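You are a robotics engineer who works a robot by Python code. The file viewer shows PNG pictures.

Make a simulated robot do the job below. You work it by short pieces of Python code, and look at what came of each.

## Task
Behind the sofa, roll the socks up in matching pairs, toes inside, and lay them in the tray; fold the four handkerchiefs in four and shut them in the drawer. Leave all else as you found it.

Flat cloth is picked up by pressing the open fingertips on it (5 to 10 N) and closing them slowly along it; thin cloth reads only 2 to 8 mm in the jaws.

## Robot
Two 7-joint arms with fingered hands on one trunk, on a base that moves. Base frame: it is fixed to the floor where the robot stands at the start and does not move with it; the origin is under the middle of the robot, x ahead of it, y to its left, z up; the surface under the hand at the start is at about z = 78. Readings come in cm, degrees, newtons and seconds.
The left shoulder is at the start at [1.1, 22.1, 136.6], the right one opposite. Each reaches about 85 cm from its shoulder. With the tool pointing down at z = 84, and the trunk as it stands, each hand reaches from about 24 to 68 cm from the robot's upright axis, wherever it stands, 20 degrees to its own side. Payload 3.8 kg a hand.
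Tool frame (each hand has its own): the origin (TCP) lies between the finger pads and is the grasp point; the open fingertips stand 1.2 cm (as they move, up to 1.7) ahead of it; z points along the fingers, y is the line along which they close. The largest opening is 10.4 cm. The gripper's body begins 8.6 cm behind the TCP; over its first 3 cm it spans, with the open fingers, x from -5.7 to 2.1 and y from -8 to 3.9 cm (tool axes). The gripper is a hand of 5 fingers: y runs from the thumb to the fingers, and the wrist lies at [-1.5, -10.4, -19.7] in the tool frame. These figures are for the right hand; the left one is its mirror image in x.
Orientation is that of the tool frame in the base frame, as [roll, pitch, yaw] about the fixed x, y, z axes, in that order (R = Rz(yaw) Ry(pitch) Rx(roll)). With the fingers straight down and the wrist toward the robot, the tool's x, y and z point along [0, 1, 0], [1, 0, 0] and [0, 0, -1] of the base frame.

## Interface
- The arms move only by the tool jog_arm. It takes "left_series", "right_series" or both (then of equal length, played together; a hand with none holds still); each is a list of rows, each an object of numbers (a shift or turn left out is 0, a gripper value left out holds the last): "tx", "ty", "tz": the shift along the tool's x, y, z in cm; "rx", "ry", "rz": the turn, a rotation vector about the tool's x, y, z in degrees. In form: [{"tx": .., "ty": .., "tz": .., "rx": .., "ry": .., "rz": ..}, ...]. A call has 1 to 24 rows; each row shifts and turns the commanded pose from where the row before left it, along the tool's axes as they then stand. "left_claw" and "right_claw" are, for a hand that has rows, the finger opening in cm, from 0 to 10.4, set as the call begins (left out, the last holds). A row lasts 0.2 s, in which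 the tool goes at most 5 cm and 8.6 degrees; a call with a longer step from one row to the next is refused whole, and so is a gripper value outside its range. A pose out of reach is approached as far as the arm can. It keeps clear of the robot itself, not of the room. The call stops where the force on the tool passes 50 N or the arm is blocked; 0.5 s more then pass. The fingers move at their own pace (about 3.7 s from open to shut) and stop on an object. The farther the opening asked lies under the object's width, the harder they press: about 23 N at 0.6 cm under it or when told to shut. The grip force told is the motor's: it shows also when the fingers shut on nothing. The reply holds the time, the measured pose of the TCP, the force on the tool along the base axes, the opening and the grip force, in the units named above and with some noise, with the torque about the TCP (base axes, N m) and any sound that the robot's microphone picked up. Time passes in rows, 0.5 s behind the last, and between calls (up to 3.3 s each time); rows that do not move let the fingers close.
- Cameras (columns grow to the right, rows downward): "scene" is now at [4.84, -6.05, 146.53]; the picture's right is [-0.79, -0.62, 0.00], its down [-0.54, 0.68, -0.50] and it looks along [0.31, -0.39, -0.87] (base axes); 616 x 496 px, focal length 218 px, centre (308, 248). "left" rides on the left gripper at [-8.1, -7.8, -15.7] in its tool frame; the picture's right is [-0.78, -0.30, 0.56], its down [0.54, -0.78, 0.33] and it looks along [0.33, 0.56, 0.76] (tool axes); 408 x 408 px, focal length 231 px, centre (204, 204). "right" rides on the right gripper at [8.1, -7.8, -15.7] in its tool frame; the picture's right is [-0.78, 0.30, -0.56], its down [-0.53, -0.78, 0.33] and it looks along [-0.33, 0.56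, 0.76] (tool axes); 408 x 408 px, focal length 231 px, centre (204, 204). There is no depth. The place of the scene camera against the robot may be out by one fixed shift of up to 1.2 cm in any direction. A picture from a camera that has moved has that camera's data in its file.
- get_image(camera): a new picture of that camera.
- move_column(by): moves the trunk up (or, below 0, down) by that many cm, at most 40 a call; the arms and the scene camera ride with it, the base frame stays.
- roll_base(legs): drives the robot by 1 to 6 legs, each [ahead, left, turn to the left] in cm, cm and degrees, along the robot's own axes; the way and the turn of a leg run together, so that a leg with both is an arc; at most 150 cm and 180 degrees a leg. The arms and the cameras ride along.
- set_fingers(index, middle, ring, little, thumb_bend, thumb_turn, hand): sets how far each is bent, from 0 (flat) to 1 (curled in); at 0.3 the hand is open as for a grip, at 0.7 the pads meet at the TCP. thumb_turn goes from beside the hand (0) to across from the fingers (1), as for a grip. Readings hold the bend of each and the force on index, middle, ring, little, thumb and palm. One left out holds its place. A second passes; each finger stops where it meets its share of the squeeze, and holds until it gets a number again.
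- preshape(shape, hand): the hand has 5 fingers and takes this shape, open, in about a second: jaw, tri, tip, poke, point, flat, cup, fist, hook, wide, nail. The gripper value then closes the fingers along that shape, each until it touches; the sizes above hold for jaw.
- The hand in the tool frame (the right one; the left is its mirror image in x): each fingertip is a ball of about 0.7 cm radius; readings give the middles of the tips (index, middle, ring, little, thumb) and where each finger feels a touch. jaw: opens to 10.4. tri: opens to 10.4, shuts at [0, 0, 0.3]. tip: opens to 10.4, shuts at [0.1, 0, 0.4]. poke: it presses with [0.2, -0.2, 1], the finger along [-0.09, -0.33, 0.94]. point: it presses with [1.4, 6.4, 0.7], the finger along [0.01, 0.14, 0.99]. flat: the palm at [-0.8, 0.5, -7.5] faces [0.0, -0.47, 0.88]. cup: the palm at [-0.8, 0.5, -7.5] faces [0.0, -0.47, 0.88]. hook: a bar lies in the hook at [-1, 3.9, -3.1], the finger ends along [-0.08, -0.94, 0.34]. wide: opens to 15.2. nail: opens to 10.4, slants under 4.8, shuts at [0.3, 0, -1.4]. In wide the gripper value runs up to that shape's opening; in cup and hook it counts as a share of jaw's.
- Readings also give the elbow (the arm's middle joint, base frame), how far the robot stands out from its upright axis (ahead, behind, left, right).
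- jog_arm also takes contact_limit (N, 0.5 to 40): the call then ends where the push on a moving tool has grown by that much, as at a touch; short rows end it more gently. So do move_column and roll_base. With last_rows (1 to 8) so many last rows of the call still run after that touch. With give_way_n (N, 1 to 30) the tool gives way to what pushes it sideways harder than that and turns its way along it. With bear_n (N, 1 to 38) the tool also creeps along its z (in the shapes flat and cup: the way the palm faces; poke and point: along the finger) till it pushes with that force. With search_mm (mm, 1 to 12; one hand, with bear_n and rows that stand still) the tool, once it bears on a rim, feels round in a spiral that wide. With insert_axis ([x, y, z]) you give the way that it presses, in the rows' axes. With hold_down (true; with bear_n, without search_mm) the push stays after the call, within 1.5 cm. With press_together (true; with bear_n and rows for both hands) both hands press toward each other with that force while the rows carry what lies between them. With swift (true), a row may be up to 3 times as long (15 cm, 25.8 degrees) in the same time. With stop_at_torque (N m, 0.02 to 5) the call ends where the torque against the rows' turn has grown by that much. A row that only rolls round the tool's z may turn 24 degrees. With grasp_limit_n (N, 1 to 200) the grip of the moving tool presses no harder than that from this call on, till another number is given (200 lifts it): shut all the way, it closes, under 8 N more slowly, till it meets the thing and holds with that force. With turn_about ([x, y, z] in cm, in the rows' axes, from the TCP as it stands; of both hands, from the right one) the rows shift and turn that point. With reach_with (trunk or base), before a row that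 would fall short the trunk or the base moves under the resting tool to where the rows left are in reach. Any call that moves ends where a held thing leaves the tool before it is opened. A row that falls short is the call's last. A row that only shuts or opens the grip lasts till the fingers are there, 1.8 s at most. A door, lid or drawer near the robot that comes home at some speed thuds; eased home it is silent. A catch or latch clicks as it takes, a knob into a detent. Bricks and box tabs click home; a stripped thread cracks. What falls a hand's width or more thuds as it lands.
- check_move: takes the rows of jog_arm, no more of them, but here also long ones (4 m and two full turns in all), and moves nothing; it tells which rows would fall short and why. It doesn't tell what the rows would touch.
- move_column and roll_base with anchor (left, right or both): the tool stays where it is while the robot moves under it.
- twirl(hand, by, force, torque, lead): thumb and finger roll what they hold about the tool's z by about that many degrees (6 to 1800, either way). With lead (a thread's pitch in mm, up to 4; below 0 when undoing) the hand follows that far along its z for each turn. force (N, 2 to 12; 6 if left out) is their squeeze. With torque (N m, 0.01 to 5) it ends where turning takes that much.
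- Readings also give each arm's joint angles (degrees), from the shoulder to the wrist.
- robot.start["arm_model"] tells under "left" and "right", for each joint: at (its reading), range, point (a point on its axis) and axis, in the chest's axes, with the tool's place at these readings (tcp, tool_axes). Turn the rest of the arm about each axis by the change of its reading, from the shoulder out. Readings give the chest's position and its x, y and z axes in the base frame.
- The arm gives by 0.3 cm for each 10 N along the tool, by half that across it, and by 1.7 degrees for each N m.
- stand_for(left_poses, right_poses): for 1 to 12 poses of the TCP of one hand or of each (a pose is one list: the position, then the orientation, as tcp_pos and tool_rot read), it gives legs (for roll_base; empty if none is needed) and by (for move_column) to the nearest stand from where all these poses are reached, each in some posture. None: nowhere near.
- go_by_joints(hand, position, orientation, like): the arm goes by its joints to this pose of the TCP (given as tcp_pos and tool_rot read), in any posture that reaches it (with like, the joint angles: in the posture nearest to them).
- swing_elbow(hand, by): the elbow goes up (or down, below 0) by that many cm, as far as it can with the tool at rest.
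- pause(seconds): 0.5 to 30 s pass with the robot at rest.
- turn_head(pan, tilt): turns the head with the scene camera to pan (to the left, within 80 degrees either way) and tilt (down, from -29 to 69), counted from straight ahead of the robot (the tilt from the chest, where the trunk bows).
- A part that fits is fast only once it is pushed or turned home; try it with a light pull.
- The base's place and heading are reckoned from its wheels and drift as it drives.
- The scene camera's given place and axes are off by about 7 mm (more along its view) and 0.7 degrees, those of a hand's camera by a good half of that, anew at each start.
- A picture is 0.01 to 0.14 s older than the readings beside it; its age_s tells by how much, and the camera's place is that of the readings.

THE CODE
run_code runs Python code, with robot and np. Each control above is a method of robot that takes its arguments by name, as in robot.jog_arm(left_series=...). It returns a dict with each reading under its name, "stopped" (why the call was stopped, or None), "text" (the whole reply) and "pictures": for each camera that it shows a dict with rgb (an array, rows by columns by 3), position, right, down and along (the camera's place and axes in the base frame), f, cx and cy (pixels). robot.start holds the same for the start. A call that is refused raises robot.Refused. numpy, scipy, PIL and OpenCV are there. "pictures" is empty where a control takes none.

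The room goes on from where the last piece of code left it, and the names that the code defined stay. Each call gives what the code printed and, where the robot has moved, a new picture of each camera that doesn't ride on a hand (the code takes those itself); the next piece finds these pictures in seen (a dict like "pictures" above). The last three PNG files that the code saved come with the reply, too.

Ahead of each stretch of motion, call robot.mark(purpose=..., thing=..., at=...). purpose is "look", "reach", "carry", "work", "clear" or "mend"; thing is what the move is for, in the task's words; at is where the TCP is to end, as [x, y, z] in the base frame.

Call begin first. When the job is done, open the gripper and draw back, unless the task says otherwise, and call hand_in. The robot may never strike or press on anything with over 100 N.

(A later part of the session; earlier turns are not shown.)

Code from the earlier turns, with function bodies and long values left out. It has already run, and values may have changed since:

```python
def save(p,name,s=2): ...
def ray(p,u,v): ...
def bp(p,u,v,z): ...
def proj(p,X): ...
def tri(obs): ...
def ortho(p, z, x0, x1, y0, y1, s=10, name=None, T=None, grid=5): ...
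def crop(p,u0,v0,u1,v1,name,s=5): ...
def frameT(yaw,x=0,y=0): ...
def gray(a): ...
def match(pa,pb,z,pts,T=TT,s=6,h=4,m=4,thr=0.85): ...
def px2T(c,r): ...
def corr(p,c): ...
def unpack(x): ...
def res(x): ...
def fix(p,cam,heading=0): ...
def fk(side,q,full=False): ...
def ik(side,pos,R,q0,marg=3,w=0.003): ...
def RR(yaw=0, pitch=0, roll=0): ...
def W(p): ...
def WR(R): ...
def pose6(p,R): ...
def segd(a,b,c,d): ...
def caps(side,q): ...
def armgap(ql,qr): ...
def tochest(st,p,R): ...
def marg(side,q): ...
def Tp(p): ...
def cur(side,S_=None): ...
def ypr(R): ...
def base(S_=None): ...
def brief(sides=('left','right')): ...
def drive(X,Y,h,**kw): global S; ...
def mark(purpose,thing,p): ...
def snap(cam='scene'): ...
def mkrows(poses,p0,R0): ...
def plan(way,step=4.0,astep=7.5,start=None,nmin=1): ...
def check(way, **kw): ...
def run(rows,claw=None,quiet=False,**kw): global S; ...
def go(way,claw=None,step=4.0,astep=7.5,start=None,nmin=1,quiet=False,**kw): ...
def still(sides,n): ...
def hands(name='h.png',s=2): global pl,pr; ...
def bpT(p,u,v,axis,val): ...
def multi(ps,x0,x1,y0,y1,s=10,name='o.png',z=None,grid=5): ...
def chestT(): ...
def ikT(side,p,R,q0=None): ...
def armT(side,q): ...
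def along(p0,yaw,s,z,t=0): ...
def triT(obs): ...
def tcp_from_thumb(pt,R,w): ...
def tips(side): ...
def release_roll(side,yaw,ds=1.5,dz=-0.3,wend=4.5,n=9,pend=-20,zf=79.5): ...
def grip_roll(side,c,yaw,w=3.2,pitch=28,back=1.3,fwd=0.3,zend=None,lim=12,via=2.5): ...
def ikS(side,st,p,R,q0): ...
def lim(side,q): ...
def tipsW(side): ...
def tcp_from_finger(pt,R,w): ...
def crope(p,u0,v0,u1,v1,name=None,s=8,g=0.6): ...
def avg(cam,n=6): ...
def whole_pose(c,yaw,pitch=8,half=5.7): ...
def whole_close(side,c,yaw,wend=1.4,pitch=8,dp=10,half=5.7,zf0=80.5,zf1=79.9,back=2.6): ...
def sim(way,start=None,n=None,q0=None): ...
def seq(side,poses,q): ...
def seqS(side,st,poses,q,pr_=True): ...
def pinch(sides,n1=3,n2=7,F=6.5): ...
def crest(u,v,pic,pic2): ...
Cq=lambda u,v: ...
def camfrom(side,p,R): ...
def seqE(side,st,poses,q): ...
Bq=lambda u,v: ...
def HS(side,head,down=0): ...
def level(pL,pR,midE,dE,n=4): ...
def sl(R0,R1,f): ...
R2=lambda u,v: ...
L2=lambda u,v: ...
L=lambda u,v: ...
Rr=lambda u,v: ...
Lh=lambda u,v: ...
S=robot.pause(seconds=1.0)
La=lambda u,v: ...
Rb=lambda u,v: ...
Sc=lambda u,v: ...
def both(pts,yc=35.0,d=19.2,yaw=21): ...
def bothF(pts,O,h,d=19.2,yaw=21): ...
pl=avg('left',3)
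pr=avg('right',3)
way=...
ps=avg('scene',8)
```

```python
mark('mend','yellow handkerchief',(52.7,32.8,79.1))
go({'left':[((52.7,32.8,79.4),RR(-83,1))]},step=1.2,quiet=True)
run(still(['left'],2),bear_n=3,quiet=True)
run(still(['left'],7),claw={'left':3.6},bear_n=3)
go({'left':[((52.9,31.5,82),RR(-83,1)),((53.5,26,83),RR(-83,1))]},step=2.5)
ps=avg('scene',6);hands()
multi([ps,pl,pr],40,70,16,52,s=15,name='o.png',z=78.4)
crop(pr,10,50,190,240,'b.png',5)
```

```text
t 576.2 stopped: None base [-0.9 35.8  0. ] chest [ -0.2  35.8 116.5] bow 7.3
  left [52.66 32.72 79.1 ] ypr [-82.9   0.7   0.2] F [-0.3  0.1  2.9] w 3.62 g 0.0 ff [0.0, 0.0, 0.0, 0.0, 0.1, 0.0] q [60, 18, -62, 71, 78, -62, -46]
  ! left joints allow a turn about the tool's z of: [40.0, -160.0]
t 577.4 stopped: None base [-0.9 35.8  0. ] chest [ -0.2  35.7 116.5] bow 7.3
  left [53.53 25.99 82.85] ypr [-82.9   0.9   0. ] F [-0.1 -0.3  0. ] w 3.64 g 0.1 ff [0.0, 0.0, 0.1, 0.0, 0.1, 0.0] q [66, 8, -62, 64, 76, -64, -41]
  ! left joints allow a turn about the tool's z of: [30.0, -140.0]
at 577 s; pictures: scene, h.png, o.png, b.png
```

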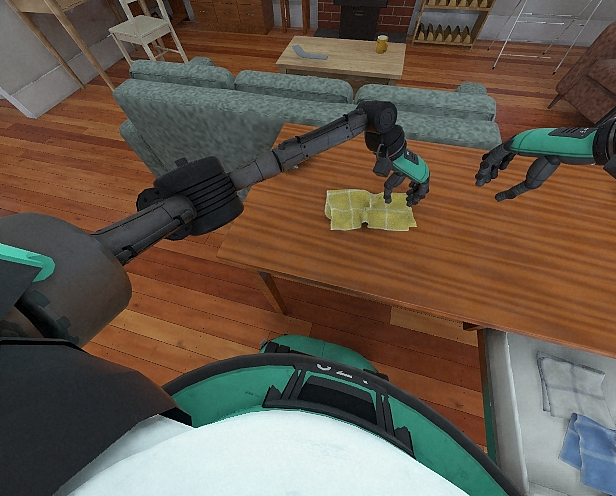

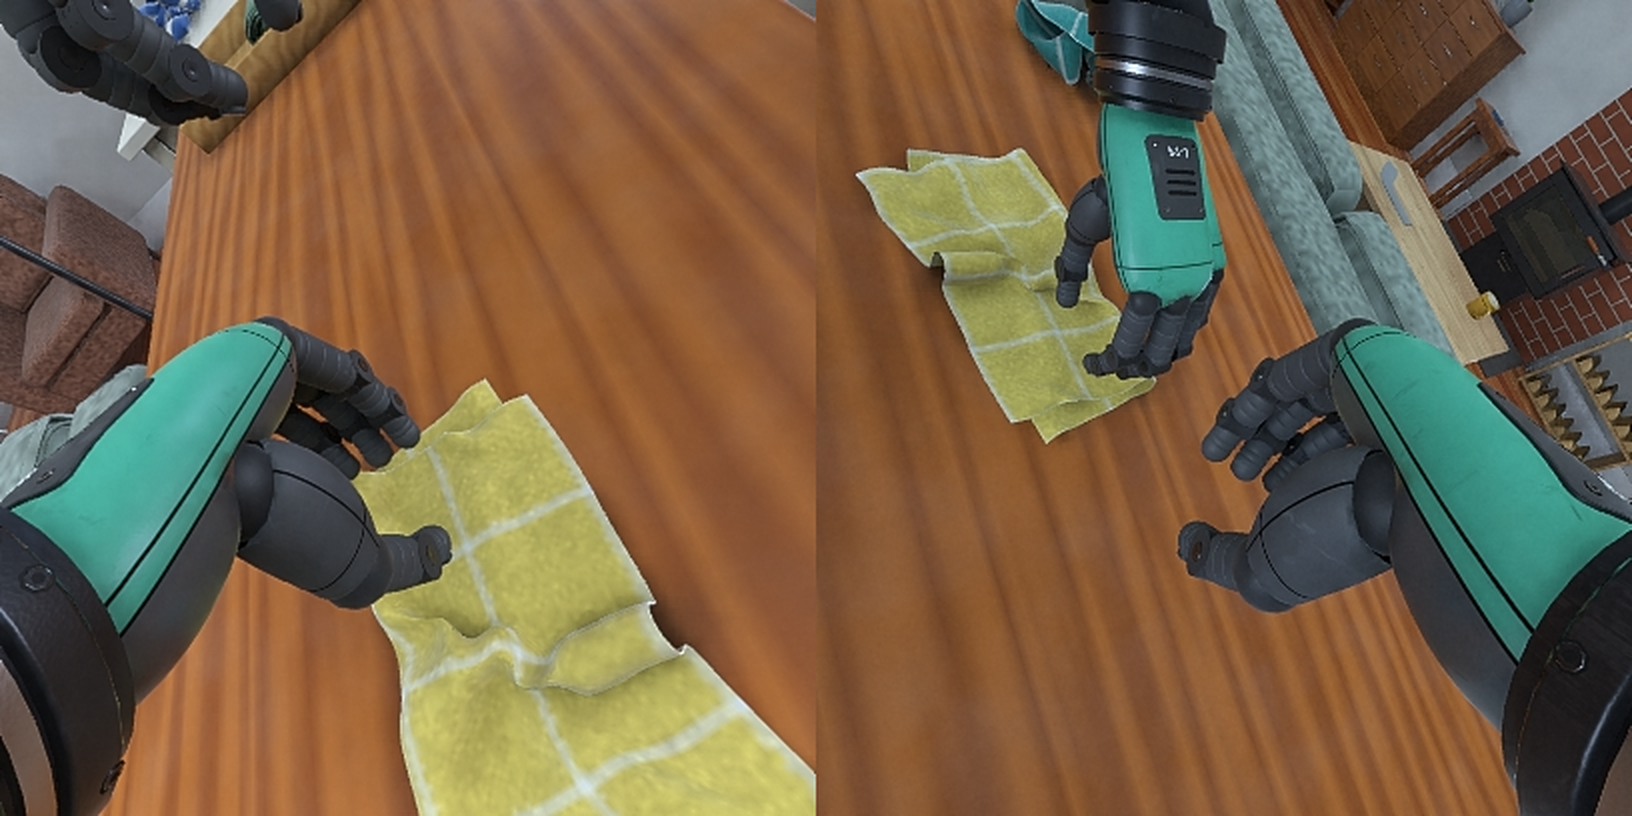

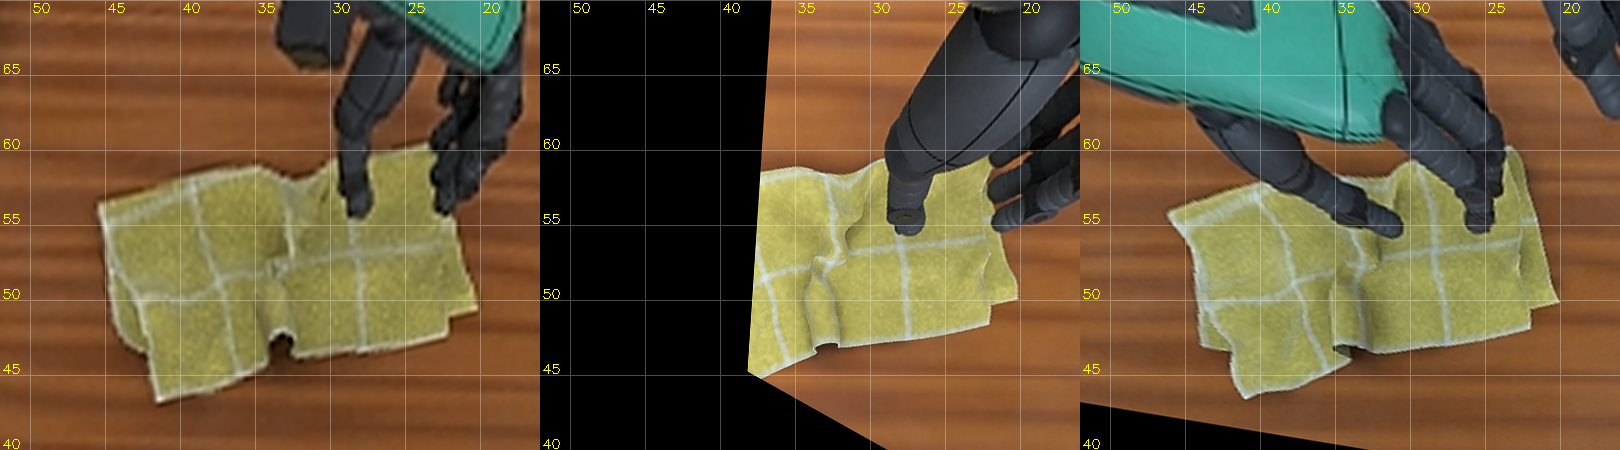

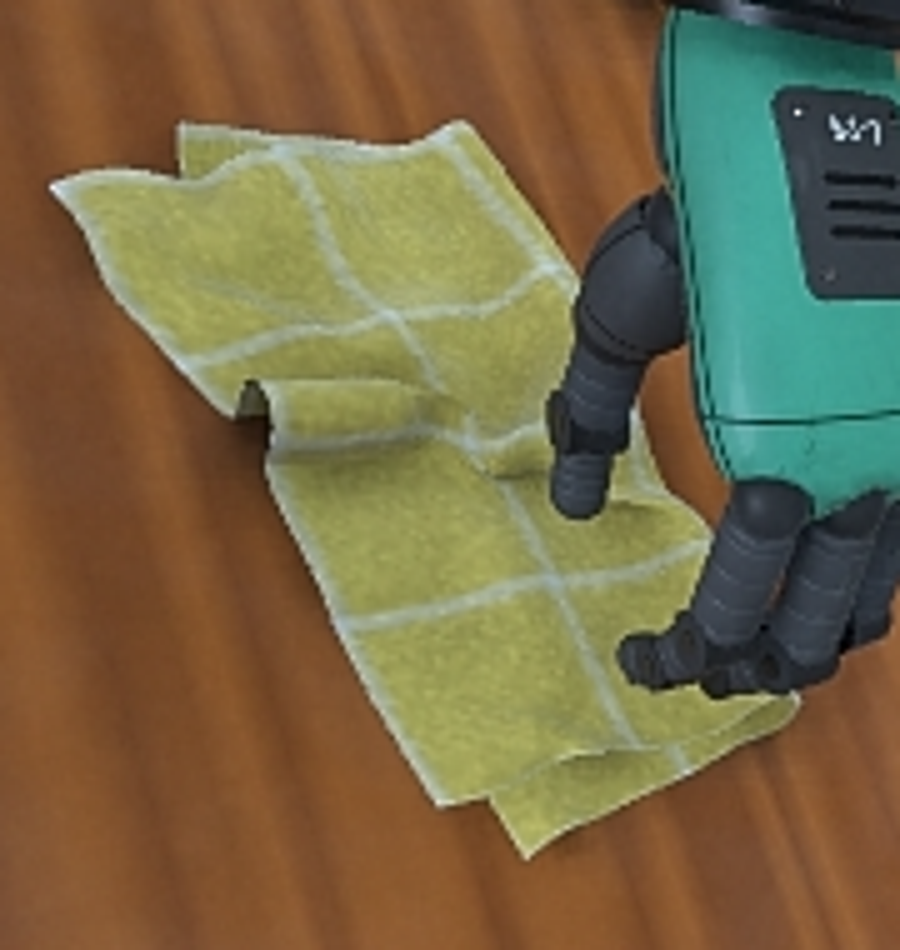

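```python
mark('reach','yellow handkerchief',(54,24.2,79.2))
way={'left':[((54,24.4,81.5),RR(-80,1)),((54,24.2,80.2),RR(-80,1))],'right':[((50,9,92),RR(50,3)),((50,7,91),RR(54,3))]}
Q=sim(way,n=2)
go(way,claw={'left':4.0})
ps=avg('scene',4);hands()
print(tips('left').round(2))
multi([pl,pr],44,64,16,36,s=35,name='o.png',z=78.2,grid=2)
```

```text
0 l [54. 25. 82.] e0.0 28j2 [ 66   5 -63  60  74 -61 -39] r [50. 10. 92.] e0.0 38j4 [ 58  72 -52 106  94 -56 -23] gap 10.8
 1 l [54. 24. 80.] e0.0 27j2 [ 65   4 -64  58  74 -60 -40] r [50.  7. 91.] e0.0 44j4 [ 56  73 -51 100 101 -57 -37] gap 12.9
t 578.4 stopped: None base [-0.9 35.8  0. ] chest [ -0.2  35.8 116.5] bow 7.3
  left [54.01 24.24 80.2 ] ypr [-80.3   1.   -0. ] F [-0.4 -0.1  0. ] w 3.94 g 0.1 ff [0.0, 0.1, 0.0, 0.0, 0.0, 0.0] q [65, 4, -63, 58, 74, -60, -41]
  right [50.03  7.08 91.06] ypr [53.9  3.2  0.2] F [ 0.1 -0.3  0. ] w 2.59 g 0.2 ff [0.0, 0.0, 0.0, 0.0, 0.0, 0.0] q [56, 72, -51, 100, 102, -57, -37]
  ! left joints allow a turn about the tool's z of: [20.0, -120.0]
  ! right joints allow a turn about the tool's z of: [190.0, -140.0]
[[53.84 21.48 79.91]
 [55.58 21.73 79.82]
 [57.3  22.06 80.22]
 [58.75 21.98 81.51]
 [53.56 27.04 79.81]]
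at 578 s; pictures: scene, h.png, o.png
```

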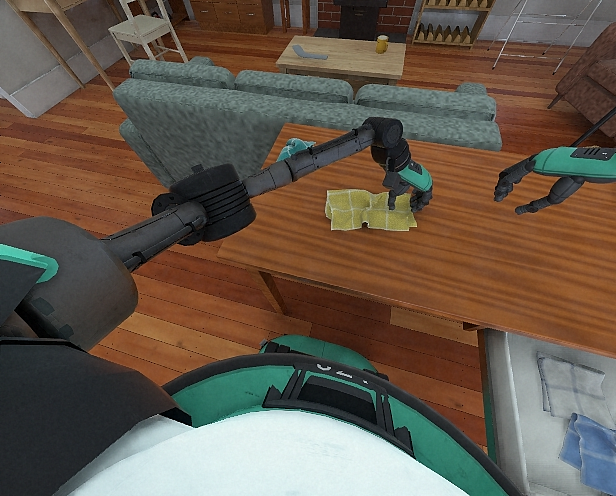

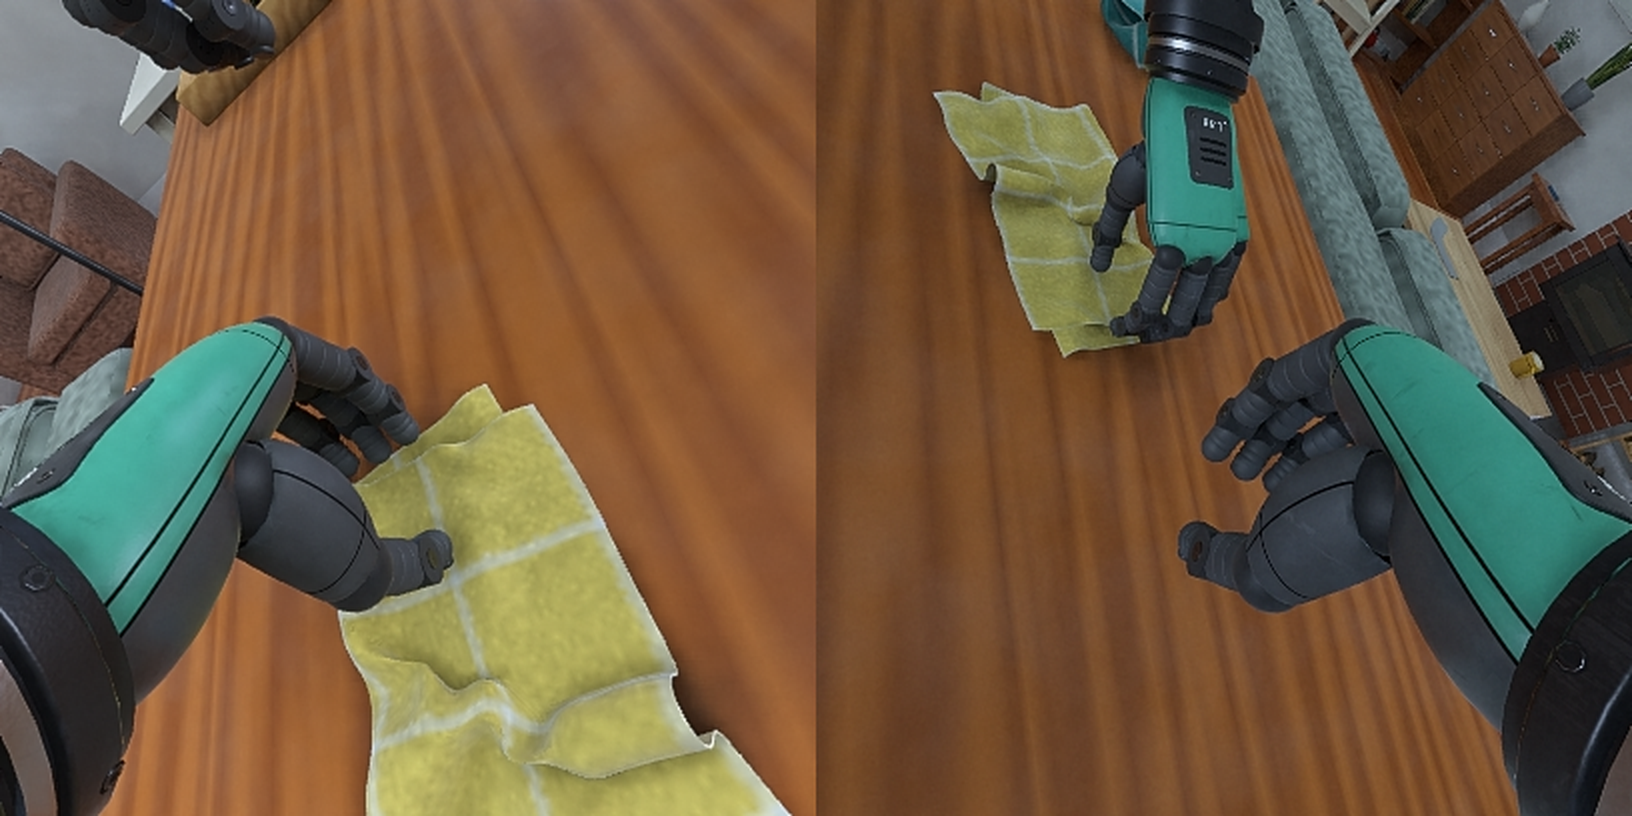

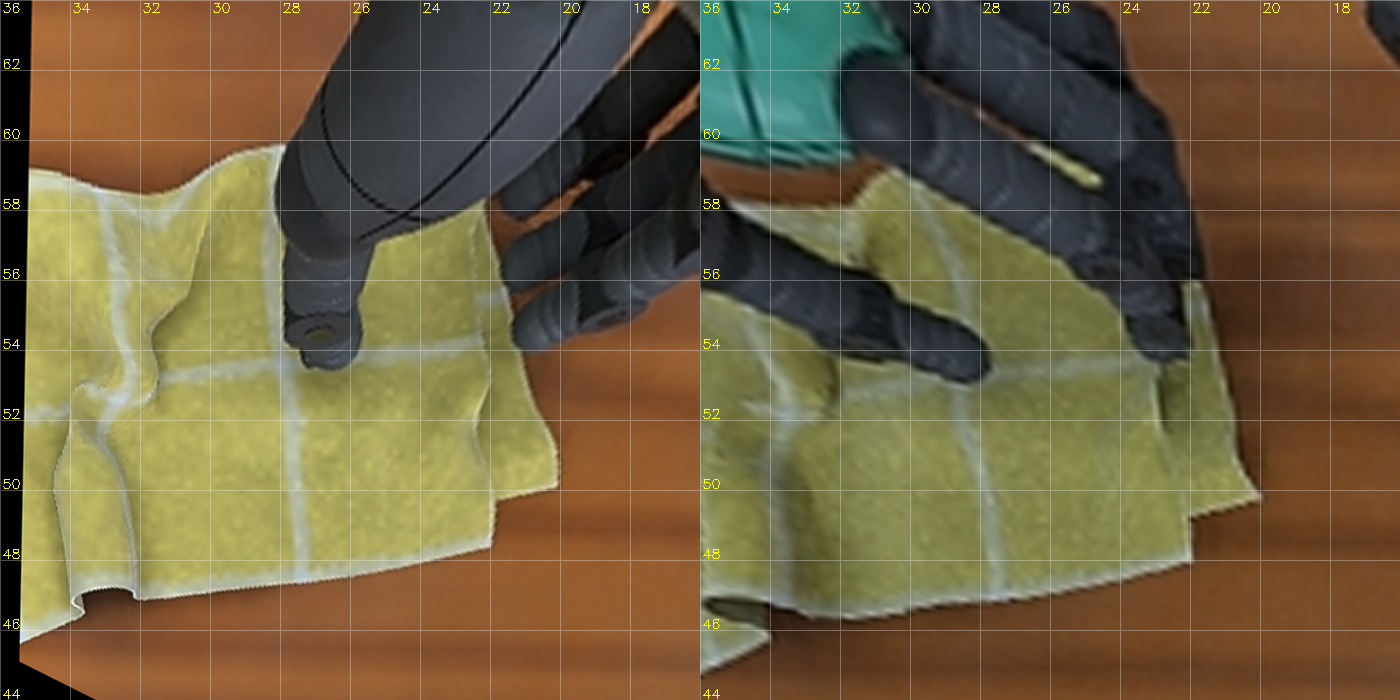

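```python
go({'left':[((54,24.1,79.6),RR(-80,1))]},quiet=True,grasp_limit_n=16)
mark('work','yellow handkerchief',(54,24.1,79))
pinch(['left'],F=6,n2=8)
print(S['left_fingertips'])
go({'left':[((54,24.1,81.5),RR(-80,1))]},step=0.9,grasp_limit_n=13)
print(S['left_fingertips'])
ps=avg('scene',4);hands()
crop(pr,50,30,220,200,'b.png',6)
crop(pl,160,170,310,340,'a.png',6)
```

```text
contact z [np.float64(79.12)]
t 583.6 stopped: None base [-0.9 35.8  0. ] chest [ -0.3  35.8 116.5] bow 7.2
  left [53.94 24.01 79.16] ypr [-79.8   1.1   0. ] F [-0.1  0.1  5.4] w 0.0 g 16.3 ff [0.0, 0.1, 0.1, 0.0, 0.1, 0.1] q [64, 3, -63, 56, 73, -59, -41]
  ! left joints allow a turn about the tool's z of: [20.0, -120.0]
[[-0.52, 0.14, 0.44], [1.22, 0.08, 0.4], [2.9, 0.04, 0.05], [4.33, 0.2, -1.16], [0.19, -0.88, 0.42]]
t 584.6 stopped: None base [-0.9 35.8  0. ] chest [ -0.2  35.7 116.5] bow 7.3
  left [54.05 24.13 81.17] ypr [-79.8   1.    0. ] F [-0.6 -0.2 -0.2] w 0.0 g 12.8 ff [0.1, 0.1, 0.0, 0.1, 0.0, 0.0] q [65, 4, -63, 59, 73, -61, -39]
  ! left joints allow a turn about the tool's z of: [30.0, -120.0]
[[-0.59, 0.12, 0.47], [1.1, 0.16, 0.37], [2.9, 0.04, 0.05], [4.33, 0.2, -1.16], [0.27, -0.75, 0.29]]
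at 588 s; pictures: scene, h.png, b.png, a.png
```

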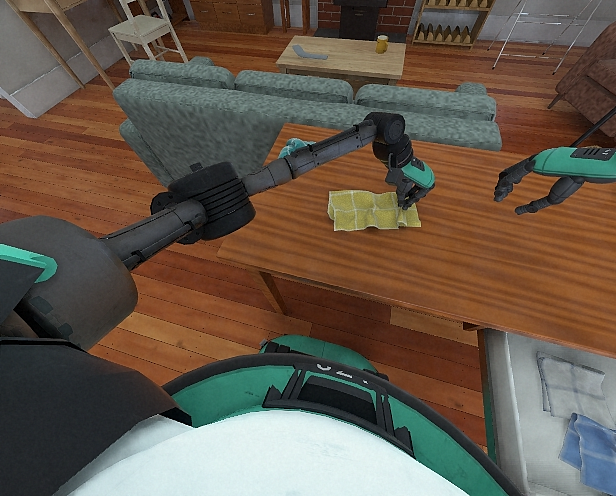

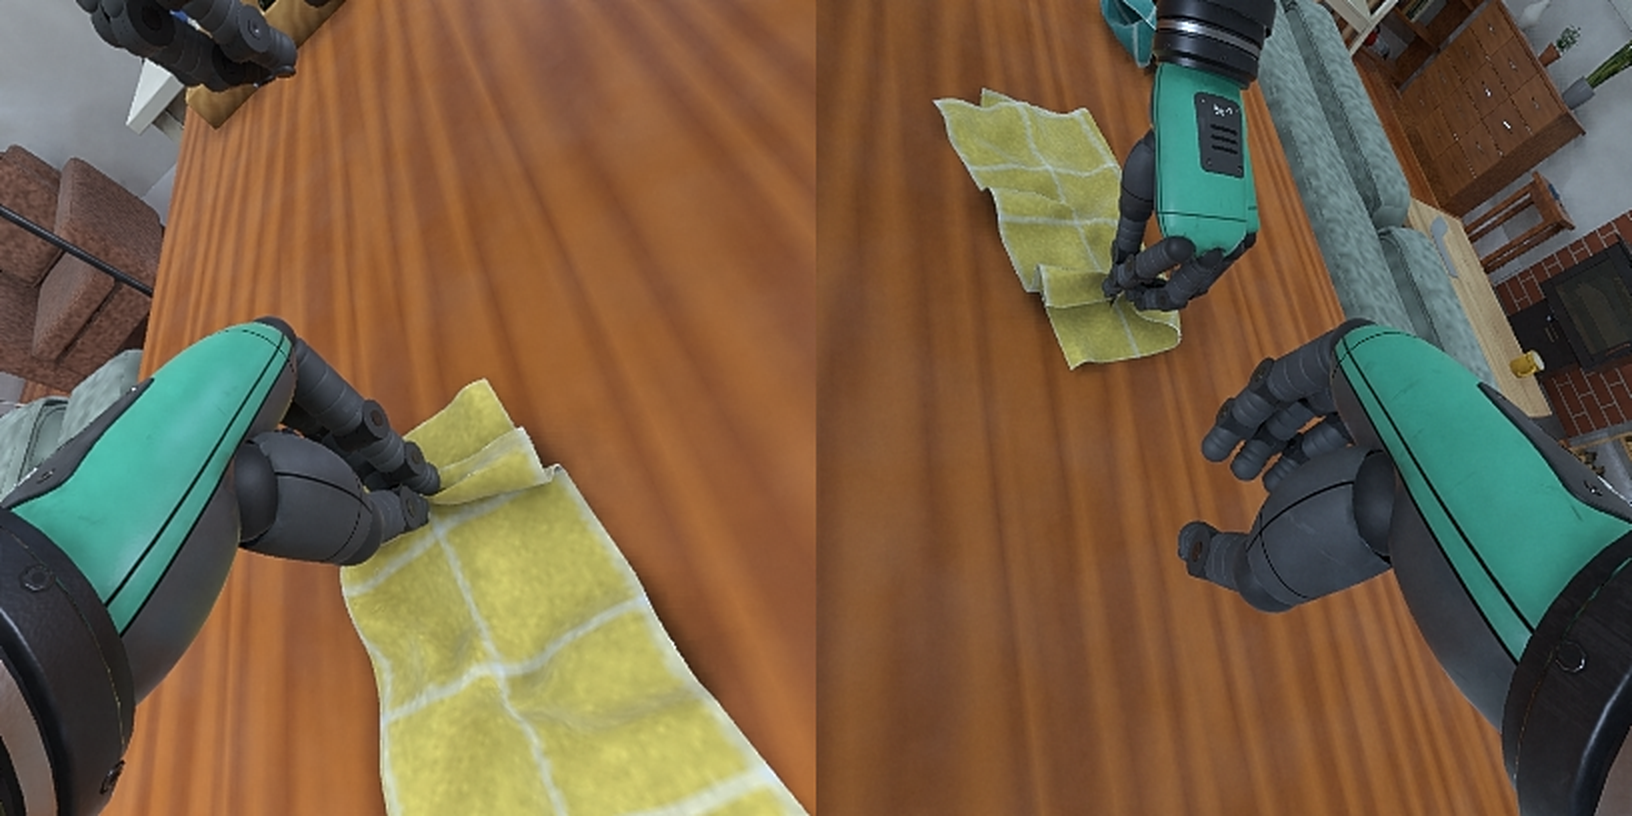

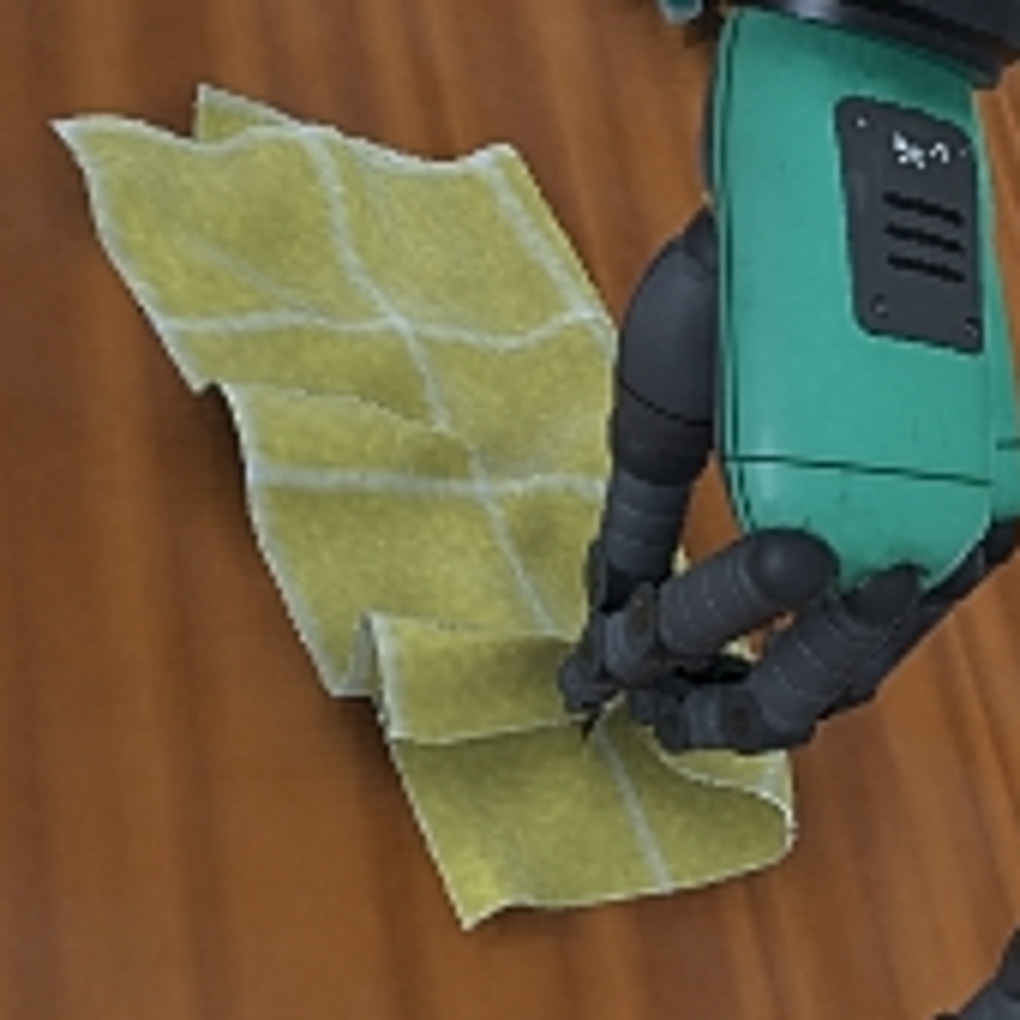

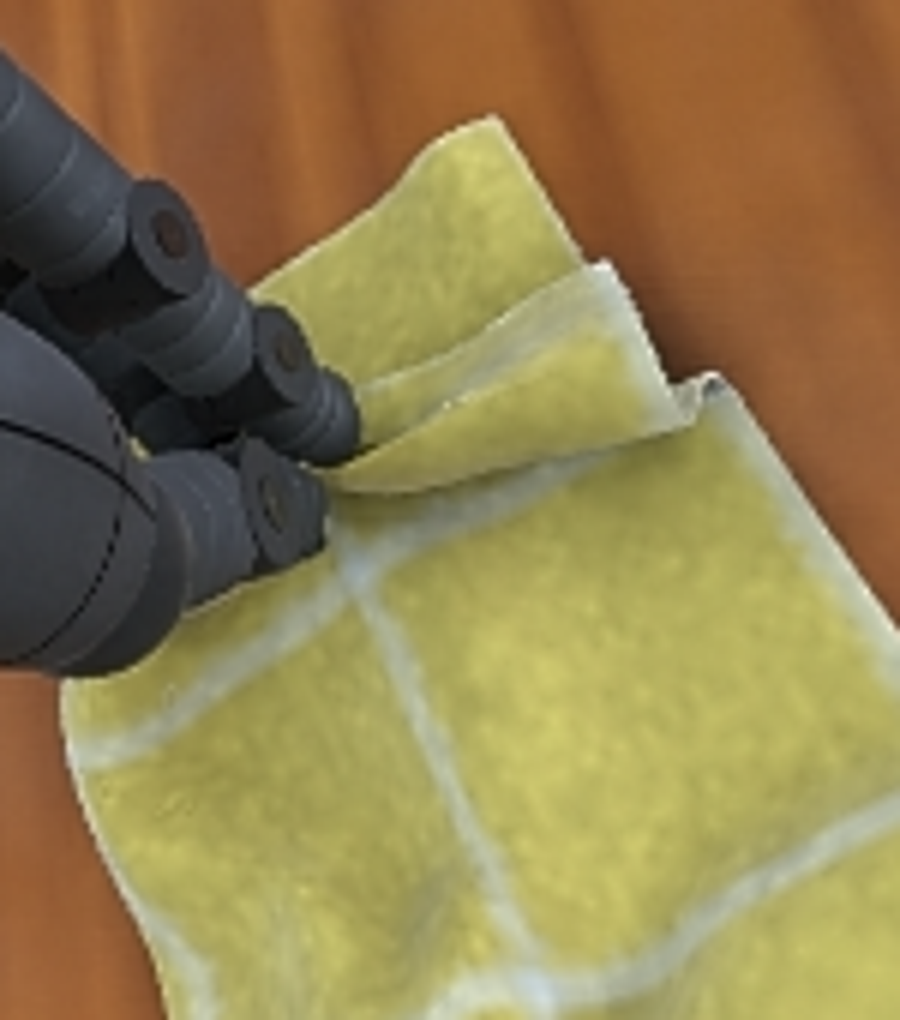

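```python
mark('mend','yellow handkerchief',(54.2,23,79.8))
go({'left':[((54.1,23.4,79.9),RR(-80,1))]},step=1.2,quiet=True)
go({'left':[((54.2,23.0,79.9),RR(-80,1)),((54.4,22.0,80.3),RR(-80,1)),((54.6,21.2,82),RR(-80,1))]},claw={'left':2.6},nmin=6,quiet=True)
mark('reach','yellow handkerchief',(59,22.5,80))
way={'left':[((56,24,85.5),RR(-40,3)),((57.5,25,85),RR(5,3))],'right':[((49,4,91),RR(54,3)),((48,1,91),RR(56,3))]}
Q=sim(way,n=2)
```

```text
0 l [55. 22. 83.] e0.0 25j2 [ 69   2 -68  59  72 -57 -27] r [50.  6. 91.] e0.0 44j4 [ 56  73 -51 100 103 -57 -38] gap 10.4
 2 l [55. 23. 85.] e0.0 30j2 [ 68   7 -68  69  59 -56  -4] r [49.  5. 91.] e0.0 44j4 [ 55  75 -51 100 104 -57 -40] gap 12.4
 4 l [56. 24. 85.] e0.0 32j2 [ 67   9 -68  75  46 -58  17] r [49.  4. 91.] e0.0 45j4 [ 54  76 -50  99 106 -57 -42] gap 14.3
 6 l [56. 24. 85.] e0.0 31j2 [ 66   8 -68  77  34 -64  35] r [49.  3. 91.] e0.0 45j4 [ 54  77 -50  99 108 -57 -45] gap 14.1
 8 l [57. 25. 85.] e0.0 28j2 [ 66   5 -69  76  25 -71  50] r [48.  2. 91.] e0.0 46j4 [ 53  78 -50  98 110 -58 -47] gap 12.5
10 l [57. 25. 85.] e0.0 23j2 [ 66   0 -69  72  18 -78  63] r [48.  1. 91.] e0.0 47j4 [ 53  79 -50  97 111 -58 -50] gap 11.0
11 l [58. 25. 85.] e0.0 20j2 [ 66  -3 -69  69  15 -82  69] r [48.  1. 91.] e0.0 47j4 [ 53  80 -50  97 112 -59 -51] gap 10.3
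at 590 s; pictures: scene
```

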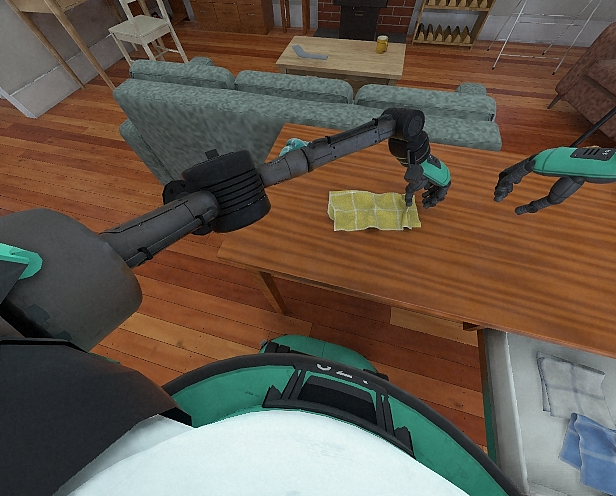

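```python
go(way,claw={'left':3.2})
ps=avg('scene',4);hands()
multi([ps,pl,pr],44,64,14,34,s=26,name='o.png',z=78.4,grid=2)
```

```text
t 593.2 stopped: None base [-0.9 35.8  0. ] chest [ -0.2  35.7 116.5] bow 7.3
  left [57.52 25.02 84.94] ypr [ 5.2  3.3 -0.1] F [-0.3 -0.3  0.1] w 3.17 g 0.1 ff [0.0, 0.0, 0.1, 0.0, 0.0, 0.0] q [68, -2, -72, 69, 18, -81, 71]
  right [48.05  0.98 90.96] ypr [56.   3.1  0. ] F [ 0.2 -0.2 -0.2] w 2.59 g 0.0 ff [0.1, 0.1, 0.1, 0.1, 0.0, 0.0] q [52, 80, -49, 97, 112, -59, -51]
  ! left joints allow a turn about the tool's z of: [100.0, -40.0]
  ! right joints allow a turn about the tool's z of: [200.0, -140.0]
at 593 s; pictures: scene, h.png, o.png
```

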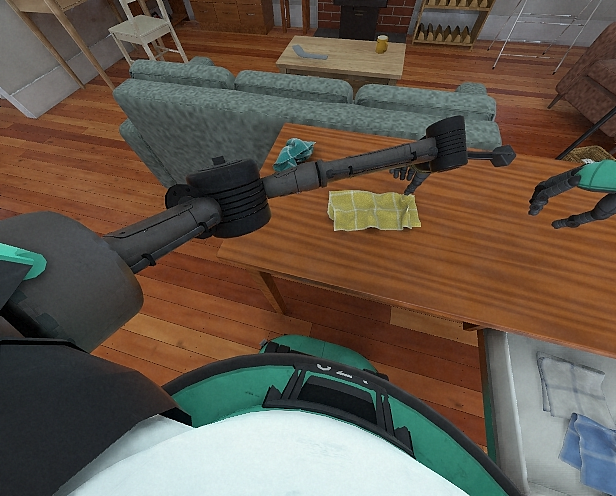

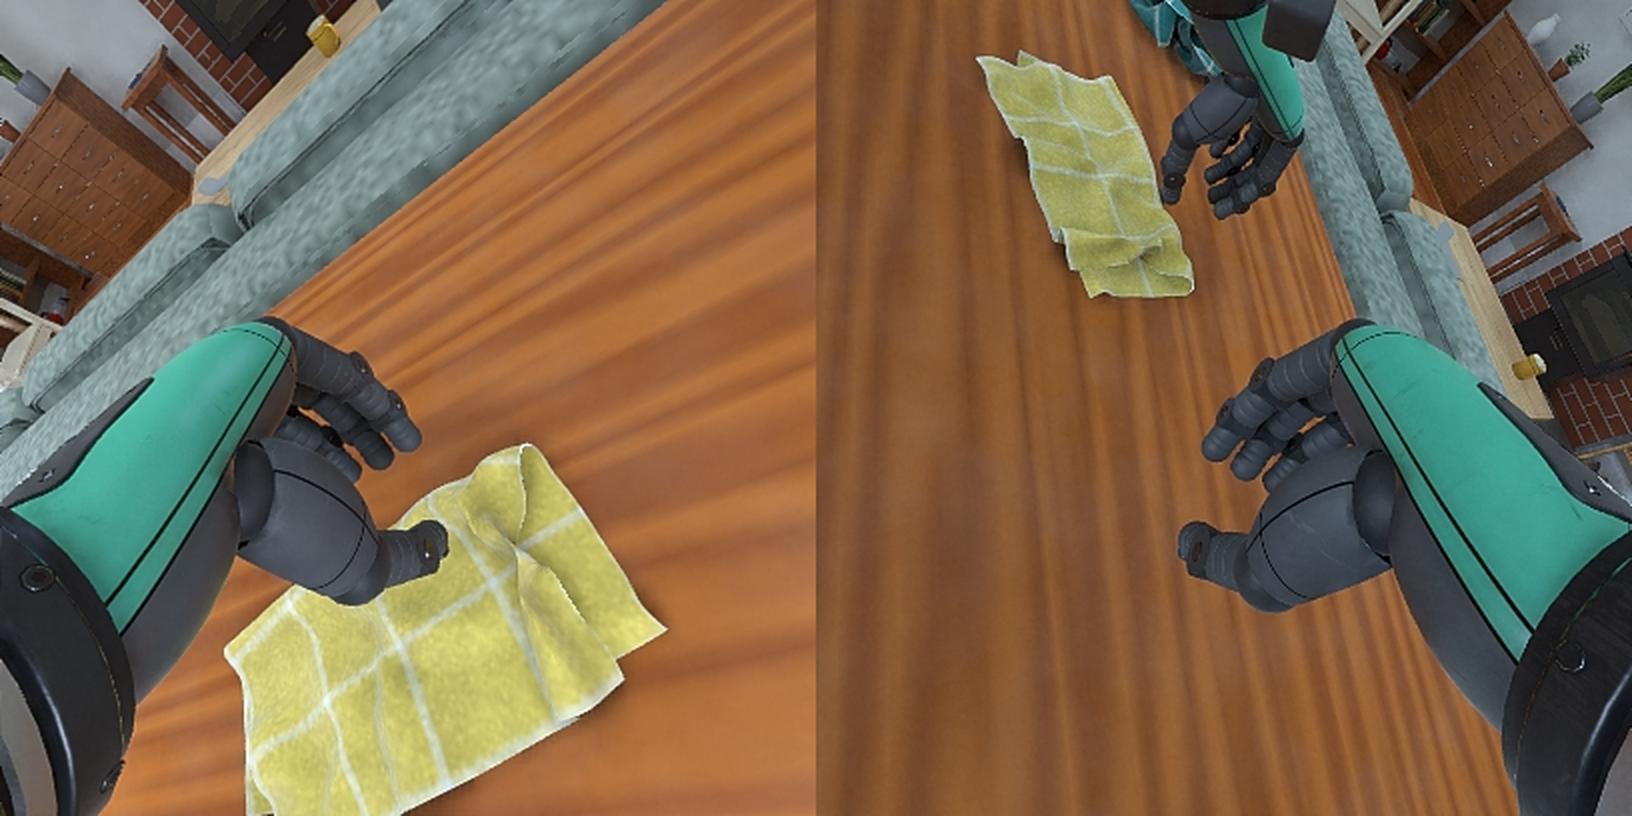

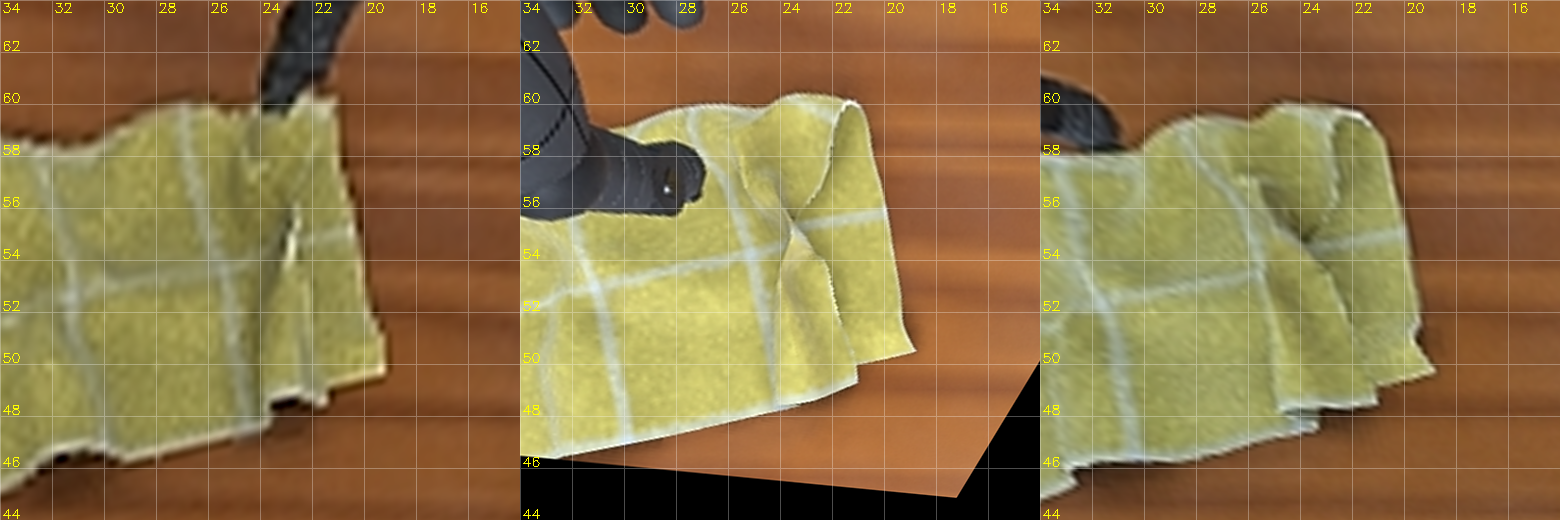

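```python
go({'left':[((59.3,23.9,82),RR(7,1)),((59.5,23.7,79.8),RR(7,1))]},claw={'left':2.7},quiet=True,grasp_limit_n=15)
mark('work','yellow handkerchief',(59.5,23.7,79))
pinch(['left'],F=5,n2=7)
print(S['left_fingertips'])
go({'left':[((59.3,23.9,82.5),RR(7,1))]},step=1.2,grasp_limit_n=13)
print(S['left_fingertips'])
ps=avg('scene',4);hands()
crop(pr,70,20,250,180,'b.png',6)
crop(pl,170,170,370,370,'a.png',5)
```

```text
contact z [np.float64(79.23)]
t 598.8 stopped: None base [-0.9 35.8  0. ] chest [ -0.3  35.8 116.6] bow 7.2
  left [59.51 23.63 79.27] ypr [ 6.8  0.8 -0. ] F [-0.5 -0.1  4.2] w 0.0 g 14.8 ff [0.0, 0.0, 0.1, 0.1, 0.1, 0.0] q [73, -10, -84, 49, 28, -69, 75]
  ! left joints allow a turn about the tool's z of: [80.0, -20.0]
[[-0.5, 0.64, 0.53], [1.12, 0.27, 0.56], [2.73, -0.09, 0.0], [4.3, 0.23, -1.29], [-0.02, -0.72, 0.3]]
t 600.0 stopped: None base [-0.9 35.8  0. ] chest [ -0.2  35.8 116.6] bow 7.2
  left [59.23 23.95 82.27] ypr [6.7 0.8 0. ] F [-0.3 -0.3 -0.2] w 0.0 g 12.7 ff [0.1, 0.0, 0.0, 0.1, 0.1, 0.0] q [77, -7, -86, 55, 33, -72, 77]
  ! left joints allow a turn about the tool's z of: [90.0, -20.0]
[[-0.7, 0.6, 0.45], [1.12, 0.27, 0.56], [2.73, -0.09, 0.0], [4.3, 0.23, -1.29], [-0.15, -0.6, 0.45]]
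at 600 s; pictures: scene, h.png, b.png, a.png
```

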